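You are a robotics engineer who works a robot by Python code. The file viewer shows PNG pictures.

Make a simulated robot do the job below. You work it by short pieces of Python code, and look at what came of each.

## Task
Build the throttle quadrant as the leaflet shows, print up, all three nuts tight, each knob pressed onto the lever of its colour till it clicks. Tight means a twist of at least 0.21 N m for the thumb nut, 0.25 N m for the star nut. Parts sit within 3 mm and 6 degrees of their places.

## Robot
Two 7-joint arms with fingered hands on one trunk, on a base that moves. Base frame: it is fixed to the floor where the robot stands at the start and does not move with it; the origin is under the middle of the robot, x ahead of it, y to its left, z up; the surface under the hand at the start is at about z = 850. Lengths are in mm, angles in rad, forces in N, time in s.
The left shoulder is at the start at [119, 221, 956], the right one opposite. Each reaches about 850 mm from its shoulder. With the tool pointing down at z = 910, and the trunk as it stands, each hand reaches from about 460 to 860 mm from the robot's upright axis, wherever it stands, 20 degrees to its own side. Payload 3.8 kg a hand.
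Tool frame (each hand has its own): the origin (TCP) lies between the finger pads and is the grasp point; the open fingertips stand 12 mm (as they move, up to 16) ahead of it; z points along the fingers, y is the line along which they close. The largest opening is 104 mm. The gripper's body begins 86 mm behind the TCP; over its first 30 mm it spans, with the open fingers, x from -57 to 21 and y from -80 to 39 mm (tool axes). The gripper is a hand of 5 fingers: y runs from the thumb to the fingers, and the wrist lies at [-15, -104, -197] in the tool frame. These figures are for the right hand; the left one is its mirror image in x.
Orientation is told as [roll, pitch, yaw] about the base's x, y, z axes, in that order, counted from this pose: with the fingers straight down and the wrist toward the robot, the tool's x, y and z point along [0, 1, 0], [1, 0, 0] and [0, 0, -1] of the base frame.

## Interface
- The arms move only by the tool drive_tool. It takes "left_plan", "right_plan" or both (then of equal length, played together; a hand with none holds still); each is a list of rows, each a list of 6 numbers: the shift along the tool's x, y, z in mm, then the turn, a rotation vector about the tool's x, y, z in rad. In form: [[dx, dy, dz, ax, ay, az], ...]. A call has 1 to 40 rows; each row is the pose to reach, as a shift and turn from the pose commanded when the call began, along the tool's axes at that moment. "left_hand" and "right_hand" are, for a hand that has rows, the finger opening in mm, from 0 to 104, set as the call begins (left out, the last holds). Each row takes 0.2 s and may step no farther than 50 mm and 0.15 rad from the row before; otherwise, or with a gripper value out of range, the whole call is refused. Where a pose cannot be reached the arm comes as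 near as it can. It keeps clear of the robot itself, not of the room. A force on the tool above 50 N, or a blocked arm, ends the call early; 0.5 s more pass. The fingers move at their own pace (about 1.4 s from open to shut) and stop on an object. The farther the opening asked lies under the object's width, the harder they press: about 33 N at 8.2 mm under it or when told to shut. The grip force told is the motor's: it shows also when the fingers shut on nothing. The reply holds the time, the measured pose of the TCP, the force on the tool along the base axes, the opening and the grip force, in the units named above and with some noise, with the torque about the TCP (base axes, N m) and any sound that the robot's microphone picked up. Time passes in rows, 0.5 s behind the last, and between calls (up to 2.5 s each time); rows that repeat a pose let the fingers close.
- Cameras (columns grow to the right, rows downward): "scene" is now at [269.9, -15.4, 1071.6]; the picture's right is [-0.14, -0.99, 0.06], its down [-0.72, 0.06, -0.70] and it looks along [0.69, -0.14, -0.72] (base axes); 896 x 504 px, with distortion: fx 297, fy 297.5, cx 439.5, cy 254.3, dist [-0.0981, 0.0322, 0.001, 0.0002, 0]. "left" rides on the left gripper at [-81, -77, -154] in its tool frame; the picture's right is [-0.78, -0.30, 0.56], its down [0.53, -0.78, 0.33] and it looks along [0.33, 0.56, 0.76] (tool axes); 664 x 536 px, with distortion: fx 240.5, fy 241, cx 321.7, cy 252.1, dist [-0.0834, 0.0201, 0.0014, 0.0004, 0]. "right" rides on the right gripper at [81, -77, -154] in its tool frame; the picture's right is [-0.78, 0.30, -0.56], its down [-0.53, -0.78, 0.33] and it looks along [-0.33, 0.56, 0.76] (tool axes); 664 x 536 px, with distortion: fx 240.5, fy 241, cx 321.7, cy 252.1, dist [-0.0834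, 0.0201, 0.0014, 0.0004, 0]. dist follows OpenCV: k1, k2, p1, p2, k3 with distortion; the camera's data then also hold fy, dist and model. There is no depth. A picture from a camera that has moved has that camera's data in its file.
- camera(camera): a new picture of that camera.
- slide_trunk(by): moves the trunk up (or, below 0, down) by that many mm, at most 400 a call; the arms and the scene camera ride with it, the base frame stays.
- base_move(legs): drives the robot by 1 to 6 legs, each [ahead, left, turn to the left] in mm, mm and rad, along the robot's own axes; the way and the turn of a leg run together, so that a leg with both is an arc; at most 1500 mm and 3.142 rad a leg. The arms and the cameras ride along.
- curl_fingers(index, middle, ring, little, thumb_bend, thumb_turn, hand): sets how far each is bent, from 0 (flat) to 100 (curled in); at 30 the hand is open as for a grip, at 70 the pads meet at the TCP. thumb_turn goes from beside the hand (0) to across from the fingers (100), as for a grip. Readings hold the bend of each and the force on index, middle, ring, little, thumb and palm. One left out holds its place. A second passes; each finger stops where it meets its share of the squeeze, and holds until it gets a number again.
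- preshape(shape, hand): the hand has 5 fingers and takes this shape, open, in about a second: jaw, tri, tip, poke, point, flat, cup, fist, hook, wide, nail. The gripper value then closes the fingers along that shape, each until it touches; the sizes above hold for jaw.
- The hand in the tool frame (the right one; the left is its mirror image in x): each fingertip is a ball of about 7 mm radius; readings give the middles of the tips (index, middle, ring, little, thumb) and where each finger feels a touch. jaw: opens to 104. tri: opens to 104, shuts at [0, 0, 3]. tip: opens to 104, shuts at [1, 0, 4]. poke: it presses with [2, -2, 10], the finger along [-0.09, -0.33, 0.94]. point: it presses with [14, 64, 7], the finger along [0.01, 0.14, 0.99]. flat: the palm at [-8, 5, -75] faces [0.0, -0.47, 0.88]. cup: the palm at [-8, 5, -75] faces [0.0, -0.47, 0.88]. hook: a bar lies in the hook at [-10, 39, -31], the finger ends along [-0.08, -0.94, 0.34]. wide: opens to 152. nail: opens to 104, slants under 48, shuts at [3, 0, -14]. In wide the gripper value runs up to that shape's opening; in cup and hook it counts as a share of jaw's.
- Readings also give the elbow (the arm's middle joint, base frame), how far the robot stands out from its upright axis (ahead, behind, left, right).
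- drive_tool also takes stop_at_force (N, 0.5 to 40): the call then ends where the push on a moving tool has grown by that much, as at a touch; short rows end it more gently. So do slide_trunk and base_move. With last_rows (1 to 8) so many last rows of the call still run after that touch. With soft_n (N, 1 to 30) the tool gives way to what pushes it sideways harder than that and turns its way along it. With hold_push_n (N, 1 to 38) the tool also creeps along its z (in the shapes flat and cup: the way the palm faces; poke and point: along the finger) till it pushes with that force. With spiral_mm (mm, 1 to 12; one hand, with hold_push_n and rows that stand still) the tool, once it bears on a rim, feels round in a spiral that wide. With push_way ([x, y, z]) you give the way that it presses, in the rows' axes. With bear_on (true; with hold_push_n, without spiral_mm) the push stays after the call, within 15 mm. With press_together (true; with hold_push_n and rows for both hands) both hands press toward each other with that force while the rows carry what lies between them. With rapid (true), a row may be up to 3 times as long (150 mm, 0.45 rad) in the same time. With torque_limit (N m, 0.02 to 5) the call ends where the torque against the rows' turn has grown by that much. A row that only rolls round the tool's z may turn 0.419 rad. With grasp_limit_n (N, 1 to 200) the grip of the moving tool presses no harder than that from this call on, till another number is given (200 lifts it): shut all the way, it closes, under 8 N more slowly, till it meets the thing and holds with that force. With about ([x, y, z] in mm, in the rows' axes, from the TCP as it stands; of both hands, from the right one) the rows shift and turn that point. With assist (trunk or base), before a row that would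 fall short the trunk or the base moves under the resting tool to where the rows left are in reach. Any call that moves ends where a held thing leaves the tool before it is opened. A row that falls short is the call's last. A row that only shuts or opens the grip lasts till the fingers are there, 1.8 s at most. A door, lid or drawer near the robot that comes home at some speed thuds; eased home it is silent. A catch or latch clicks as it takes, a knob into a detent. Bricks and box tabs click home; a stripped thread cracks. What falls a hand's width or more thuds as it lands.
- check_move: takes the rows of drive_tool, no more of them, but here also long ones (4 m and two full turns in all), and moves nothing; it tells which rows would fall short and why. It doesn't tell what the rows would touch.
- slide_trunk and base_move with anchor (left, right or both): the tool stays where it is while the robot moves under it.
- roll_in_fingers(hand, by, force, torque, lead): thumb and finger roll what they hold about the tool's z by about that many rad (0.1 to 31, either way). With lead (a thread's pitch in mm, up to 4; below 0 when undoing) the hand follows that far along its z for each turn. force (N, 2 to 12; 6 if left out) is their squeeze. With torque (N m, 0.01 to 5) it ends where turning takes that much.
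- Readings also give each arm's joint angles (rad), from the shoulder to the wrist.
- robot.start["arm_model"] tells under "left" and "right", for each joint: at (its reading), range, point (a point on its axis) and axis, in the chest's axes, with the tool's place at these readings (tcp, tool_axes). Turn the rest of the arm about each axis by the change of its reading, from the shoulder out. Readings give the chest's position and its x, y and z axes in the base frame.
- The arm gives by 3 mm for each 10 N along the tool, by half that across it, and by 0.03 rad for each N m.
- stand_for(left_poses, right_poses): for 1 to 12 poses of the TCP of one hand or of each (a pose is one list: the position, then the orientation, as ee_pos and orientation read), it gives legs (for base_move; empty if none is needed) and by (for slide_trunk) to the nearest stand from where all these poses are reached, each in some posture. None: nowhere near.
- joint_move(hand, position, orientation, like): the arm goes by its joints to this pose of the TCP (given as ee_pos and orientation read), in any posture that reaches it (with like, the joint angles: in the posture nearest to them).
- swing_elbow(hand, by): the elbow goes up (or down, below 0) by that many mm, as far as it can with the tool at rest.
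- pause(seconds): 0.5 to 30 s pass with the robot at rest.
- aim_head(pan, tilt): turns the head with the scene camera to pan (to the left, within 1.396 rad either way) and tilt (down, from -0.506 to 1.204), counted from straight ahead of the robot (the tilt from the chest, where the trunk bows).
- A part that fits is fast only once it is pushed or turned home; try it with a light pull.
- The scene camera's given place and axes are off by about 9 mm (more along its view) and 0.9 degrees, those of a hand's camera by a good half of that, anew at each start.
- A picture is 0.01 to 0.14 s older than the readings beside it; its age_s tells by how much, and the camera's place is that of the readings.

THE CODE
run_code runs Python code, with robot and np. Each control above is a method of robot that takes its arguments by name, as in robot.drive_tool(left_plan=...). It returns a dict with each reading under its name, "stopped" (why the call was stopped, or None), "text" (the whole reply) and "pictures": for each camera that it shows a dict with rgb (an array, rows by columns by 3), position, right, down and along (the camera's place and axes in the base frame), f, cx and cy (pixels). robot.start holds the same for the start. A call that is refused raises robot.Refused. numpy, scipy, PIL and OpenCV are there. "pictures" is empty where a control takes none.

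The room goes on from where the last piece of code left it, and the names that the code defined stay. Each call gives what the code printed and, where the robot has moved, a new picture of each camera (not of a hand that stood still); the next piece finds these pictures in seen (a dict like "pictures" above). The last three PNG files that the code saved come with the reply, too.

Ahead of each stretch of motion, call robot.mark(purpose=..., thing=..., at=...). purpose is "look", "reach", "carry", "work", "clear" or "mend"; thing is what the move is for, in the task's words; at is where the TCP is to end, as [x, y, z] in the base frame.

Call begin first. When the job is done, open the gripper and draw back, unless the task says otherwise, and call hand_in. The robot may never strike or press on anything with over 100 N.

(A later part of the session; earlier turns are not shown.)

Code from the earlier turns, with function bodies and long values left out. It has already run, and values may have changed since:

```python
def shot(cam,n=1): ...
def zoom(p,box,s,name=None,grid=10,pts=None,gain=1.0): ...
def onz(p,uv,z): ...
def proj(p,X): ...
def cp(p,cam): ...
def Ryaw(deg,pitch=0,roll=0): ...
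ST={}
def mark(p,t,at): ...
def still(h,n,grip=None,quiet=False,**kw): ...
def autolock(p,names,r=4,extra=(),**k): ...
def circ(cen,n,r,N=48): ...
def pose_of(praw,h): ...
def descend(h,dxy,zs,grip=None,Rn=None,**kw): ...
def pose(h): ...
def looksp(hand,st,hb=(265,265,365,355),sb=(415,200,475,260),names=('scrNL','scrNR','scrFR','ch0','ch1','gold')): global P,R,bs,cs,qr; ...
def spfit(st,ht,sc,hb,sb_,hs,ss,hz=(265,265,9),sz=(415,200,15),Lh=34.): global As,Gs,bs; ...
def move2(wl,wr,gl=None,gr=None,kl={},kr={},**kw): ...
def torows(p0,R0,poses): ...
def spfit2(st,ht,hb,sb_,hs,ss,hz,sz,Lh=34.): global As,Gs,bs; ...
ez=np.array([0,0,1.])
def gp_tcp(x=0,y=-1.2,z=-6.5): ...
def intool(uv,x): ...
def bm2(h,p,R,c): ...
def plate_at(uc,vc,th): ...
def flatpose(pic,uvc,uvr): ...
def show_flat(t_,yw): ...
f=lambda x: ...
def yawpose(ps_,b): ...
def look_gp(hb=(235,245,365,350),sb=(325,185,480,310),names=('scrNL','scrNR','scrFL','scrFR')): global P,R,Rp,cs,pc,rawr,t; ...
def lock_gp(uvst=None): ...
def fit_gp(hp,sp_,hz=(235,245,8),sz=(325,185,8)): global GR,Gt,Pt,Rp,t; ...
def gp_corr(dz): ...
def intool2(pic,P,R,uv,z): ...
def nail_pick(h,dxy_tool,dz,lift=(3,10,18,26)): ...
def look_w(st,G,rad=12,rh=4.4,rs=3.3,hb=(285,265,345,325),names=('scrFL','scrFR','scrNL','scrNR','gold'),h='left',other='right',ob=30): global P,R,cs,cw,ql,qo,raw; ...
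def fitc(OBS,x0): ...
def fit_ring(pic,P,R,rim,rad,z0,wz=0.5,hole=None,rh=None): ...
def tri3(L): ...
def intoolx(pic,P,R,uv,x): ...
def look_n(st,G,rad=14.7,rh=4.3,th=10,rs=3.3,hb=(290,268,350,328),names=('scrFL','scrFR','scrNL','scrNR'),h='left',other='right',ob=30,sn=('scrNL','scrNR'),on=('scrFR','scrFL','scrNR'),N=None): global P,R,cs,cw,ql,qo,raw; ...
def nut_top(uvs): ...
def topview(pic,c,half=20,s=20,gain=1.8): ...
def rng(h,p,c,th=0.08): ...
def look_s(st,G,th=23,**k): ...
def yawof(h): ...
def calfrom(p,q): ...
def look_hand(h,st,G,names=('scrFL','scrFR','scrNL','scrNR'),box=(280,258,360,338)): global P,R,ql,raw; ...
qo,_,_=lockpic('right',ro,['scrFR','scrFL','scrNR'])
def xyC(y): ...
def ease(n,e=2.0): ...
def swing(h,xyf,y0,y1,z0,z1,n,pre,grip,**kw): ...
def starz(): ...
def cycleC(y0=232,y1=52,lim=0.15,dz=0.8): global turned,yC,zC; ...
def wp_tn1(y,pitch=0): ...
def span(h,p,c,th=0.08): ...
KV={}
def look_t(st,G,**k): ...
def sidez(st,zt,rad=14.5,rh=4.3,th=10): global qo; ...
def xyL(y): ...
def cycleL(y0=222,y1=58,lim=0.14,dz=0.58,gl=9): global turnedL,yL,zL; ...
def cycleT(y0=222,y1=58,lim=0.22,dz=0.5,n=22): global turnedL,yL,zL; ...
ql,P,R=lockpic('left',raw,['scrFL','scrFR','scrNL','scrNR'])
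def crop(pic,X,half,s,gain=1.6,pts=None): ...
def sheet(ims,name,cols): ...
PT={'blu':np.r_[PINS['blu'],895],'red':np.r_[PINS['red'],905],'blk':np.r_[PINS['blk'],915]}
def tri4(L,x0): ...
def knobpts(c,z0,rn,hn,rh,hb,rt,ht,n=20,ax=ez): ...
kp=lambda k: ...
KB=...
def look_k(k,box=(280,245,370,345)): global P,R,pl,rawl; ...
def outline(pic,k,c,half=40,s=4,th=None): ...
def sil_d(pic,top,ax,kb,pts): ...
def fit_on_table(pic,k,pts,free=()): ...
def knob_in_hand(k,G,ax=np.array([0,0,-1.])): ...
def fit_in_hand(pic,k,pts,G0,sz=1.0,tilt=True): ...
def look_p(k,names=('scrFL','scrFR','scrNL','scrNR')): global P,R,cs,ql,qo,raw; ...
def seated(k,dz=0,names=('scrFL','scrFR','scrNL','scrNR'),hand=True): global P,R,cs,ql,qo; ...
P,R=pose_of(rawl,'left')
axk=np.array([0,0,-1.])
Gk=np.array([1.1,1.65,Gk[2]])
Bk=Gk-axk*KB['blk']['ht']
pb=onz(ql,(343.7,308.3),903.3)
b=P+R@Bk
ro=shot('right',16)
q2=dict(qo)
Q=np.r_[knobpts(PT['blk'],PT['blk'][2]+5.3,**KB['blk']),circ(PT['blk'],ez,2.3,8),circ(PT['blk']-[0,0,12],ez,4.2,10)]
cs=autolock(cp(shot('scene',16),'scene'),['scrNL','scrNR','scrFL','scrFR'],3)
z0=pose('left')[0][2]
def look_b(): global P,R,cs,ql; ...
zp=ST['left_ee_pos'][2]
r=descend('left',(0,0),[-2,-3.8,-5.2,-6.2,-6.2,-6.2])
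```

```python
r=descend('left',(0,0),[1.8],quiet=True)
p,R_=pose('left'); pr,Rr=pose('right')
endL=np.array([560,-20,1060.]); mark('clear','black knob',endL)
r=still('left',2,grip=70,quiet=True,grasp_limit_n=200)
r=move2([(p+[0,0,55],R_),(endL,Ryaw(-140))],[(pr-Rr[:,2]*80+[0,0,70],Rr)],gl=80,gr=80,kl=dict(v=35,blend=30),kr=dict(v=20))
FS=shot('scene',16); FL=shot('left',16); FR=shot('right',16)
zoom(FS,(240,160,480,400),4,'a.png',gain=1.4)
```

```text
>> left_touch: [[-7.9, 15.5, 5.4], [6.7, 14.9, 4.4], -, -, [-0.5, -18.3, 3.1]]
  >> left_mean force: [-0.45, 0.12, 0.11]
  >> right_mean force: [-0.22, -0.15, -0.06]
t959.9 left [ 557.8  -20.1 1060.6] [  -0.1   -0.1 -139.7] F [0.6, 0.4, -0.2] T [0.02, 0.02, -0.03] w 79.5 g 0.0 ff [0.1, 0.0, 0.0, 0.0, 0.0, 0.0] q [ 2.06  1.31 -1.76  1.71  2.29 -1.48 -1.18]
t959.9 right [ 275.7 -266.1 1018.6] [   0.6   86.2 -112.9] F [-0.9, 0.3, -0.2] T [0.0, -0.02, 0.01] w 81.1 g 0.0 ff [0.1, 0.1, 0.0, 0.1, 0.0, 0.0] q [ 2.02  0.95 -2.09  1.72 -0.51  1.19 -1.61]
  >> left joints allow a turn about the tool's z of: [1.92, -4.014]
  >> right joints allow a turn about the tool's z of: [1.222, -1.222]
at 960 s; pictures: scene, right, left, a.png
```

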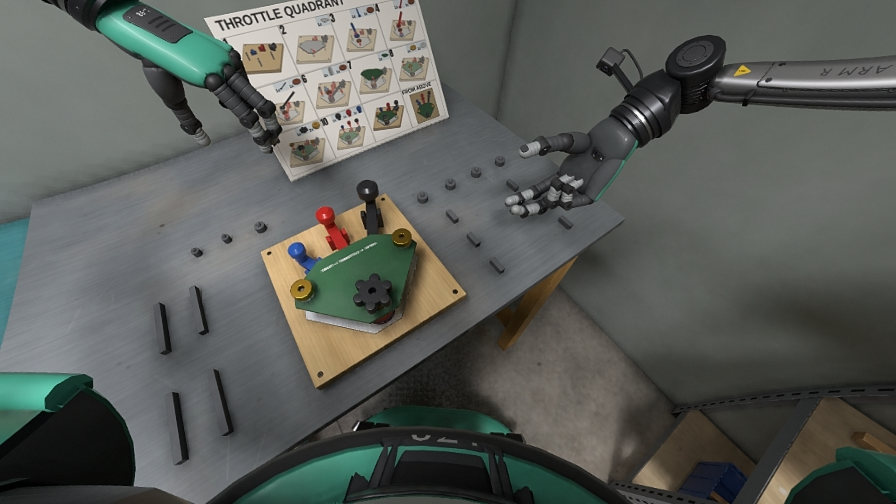

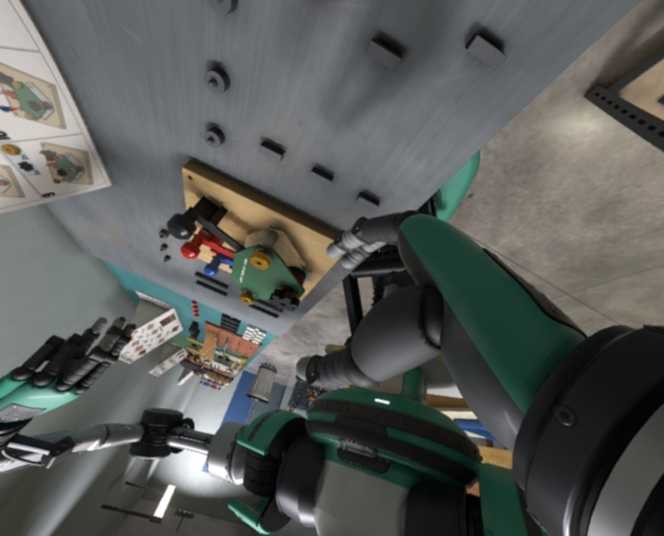

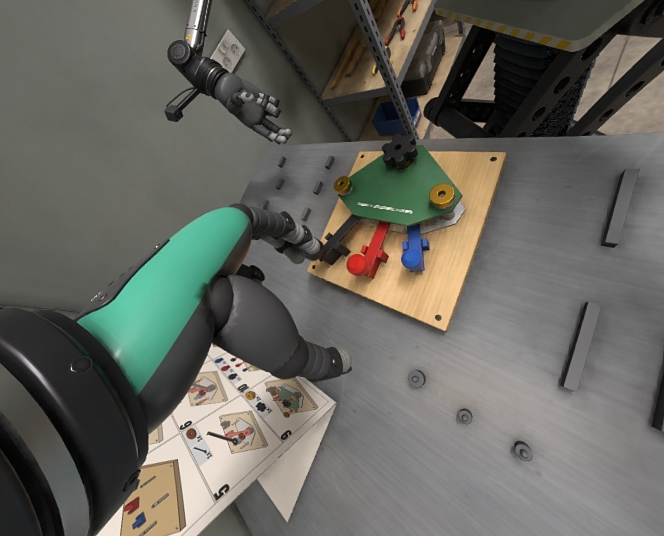

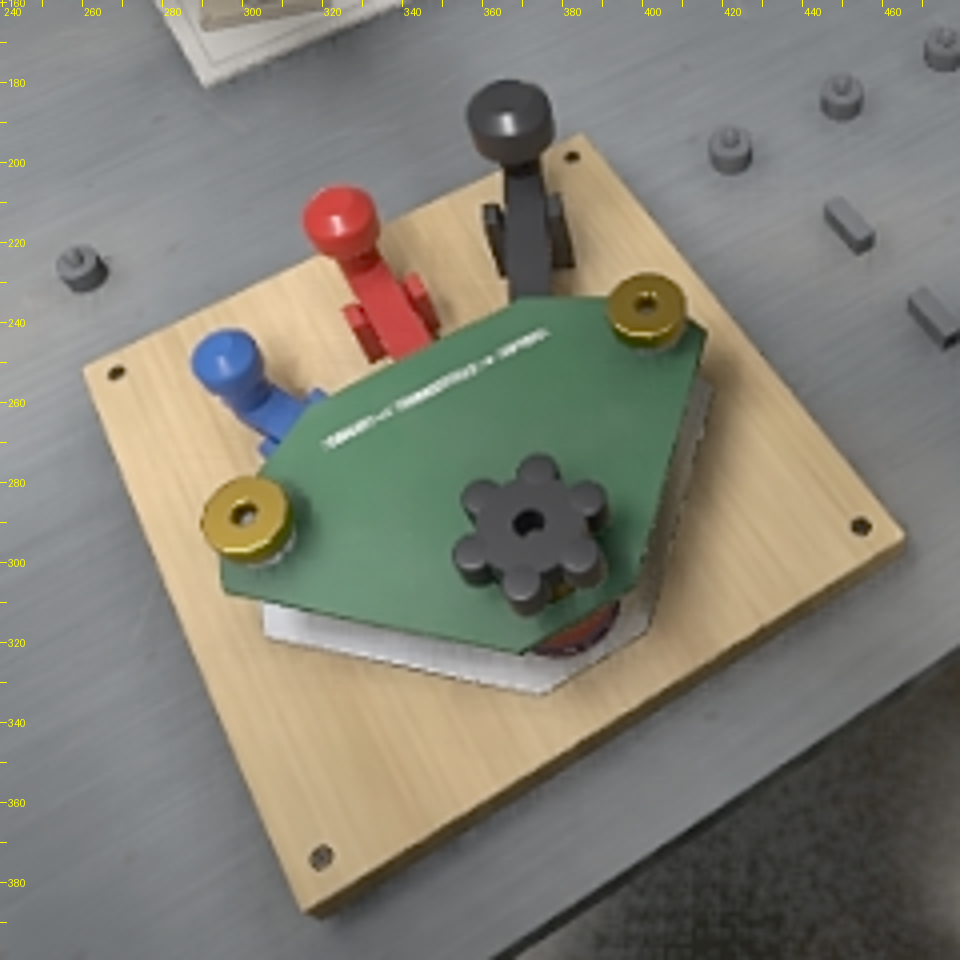

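```python
zoom(KV['L4'],(130,330,290,536),5,'a.png',gain=1.3)
zoom(FR,(155,185,325,325),6,'b.png',gain=1.7)
zoom(FL,(300,125,480,295),6,'c.png',gain=1.5)
```

```text
at 960 s; pictures: a.png, b.png, c.png
```

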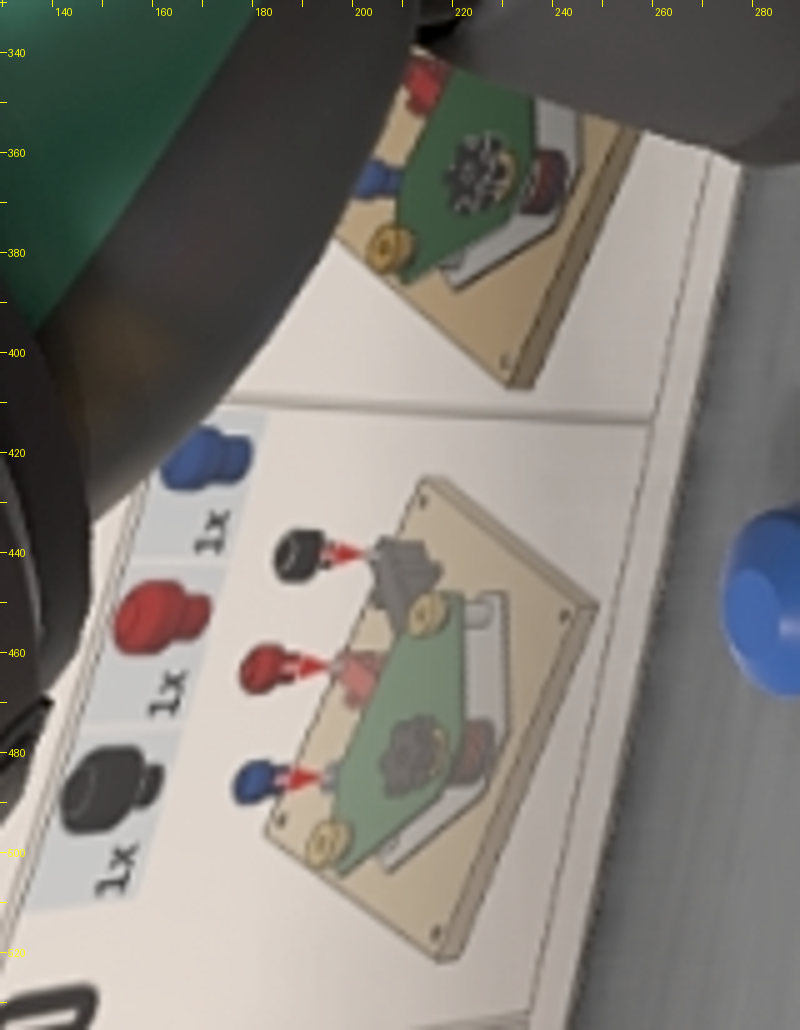

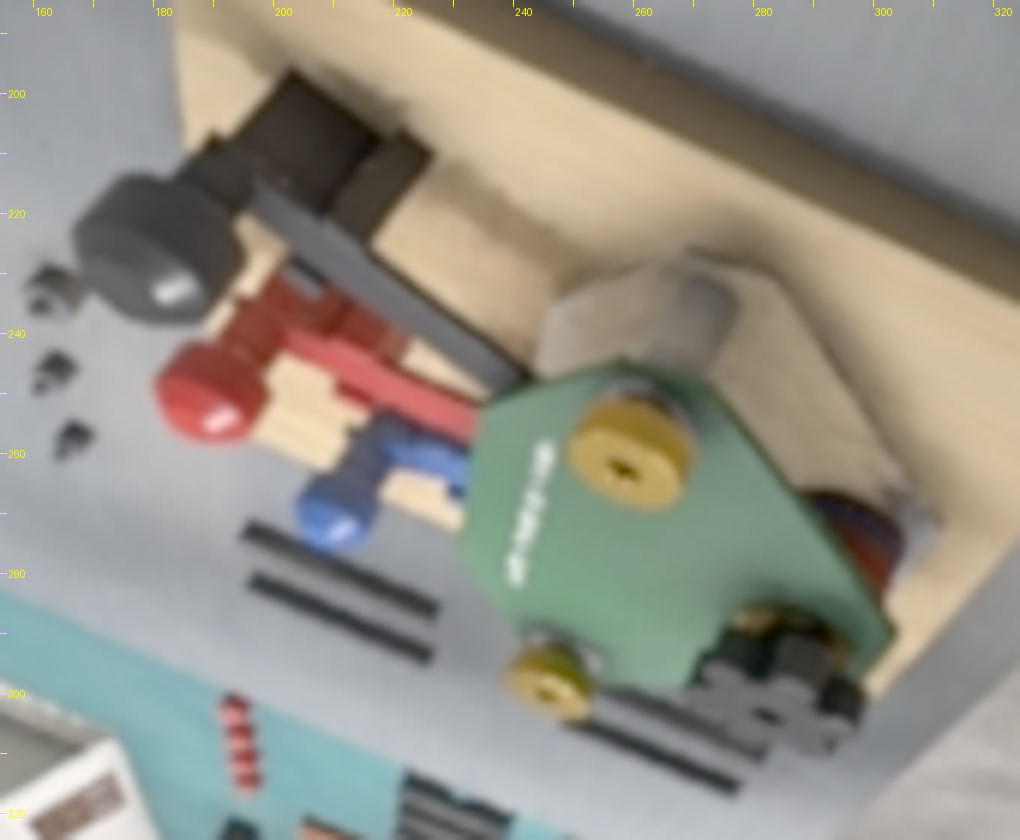

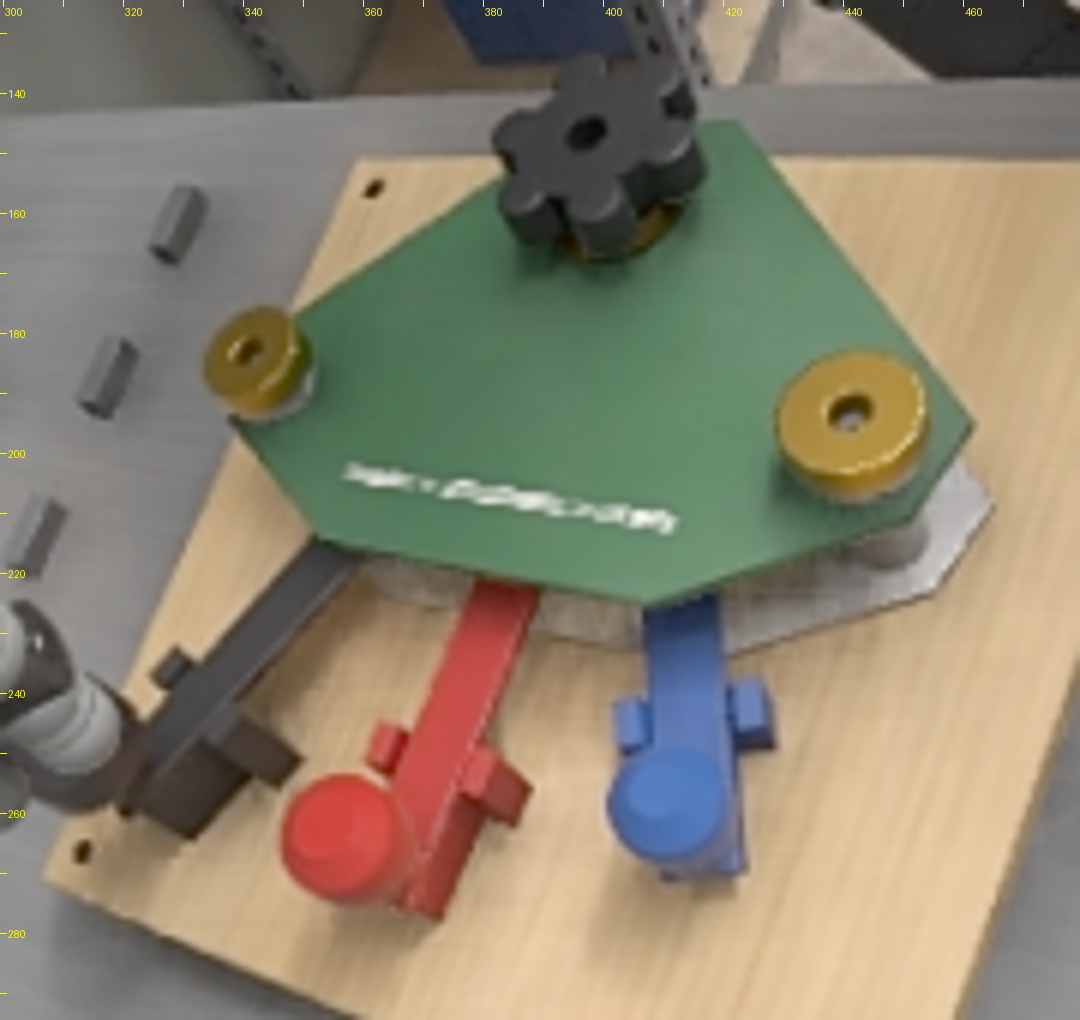

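Request:
hand_in()

```text
Handed in.
```

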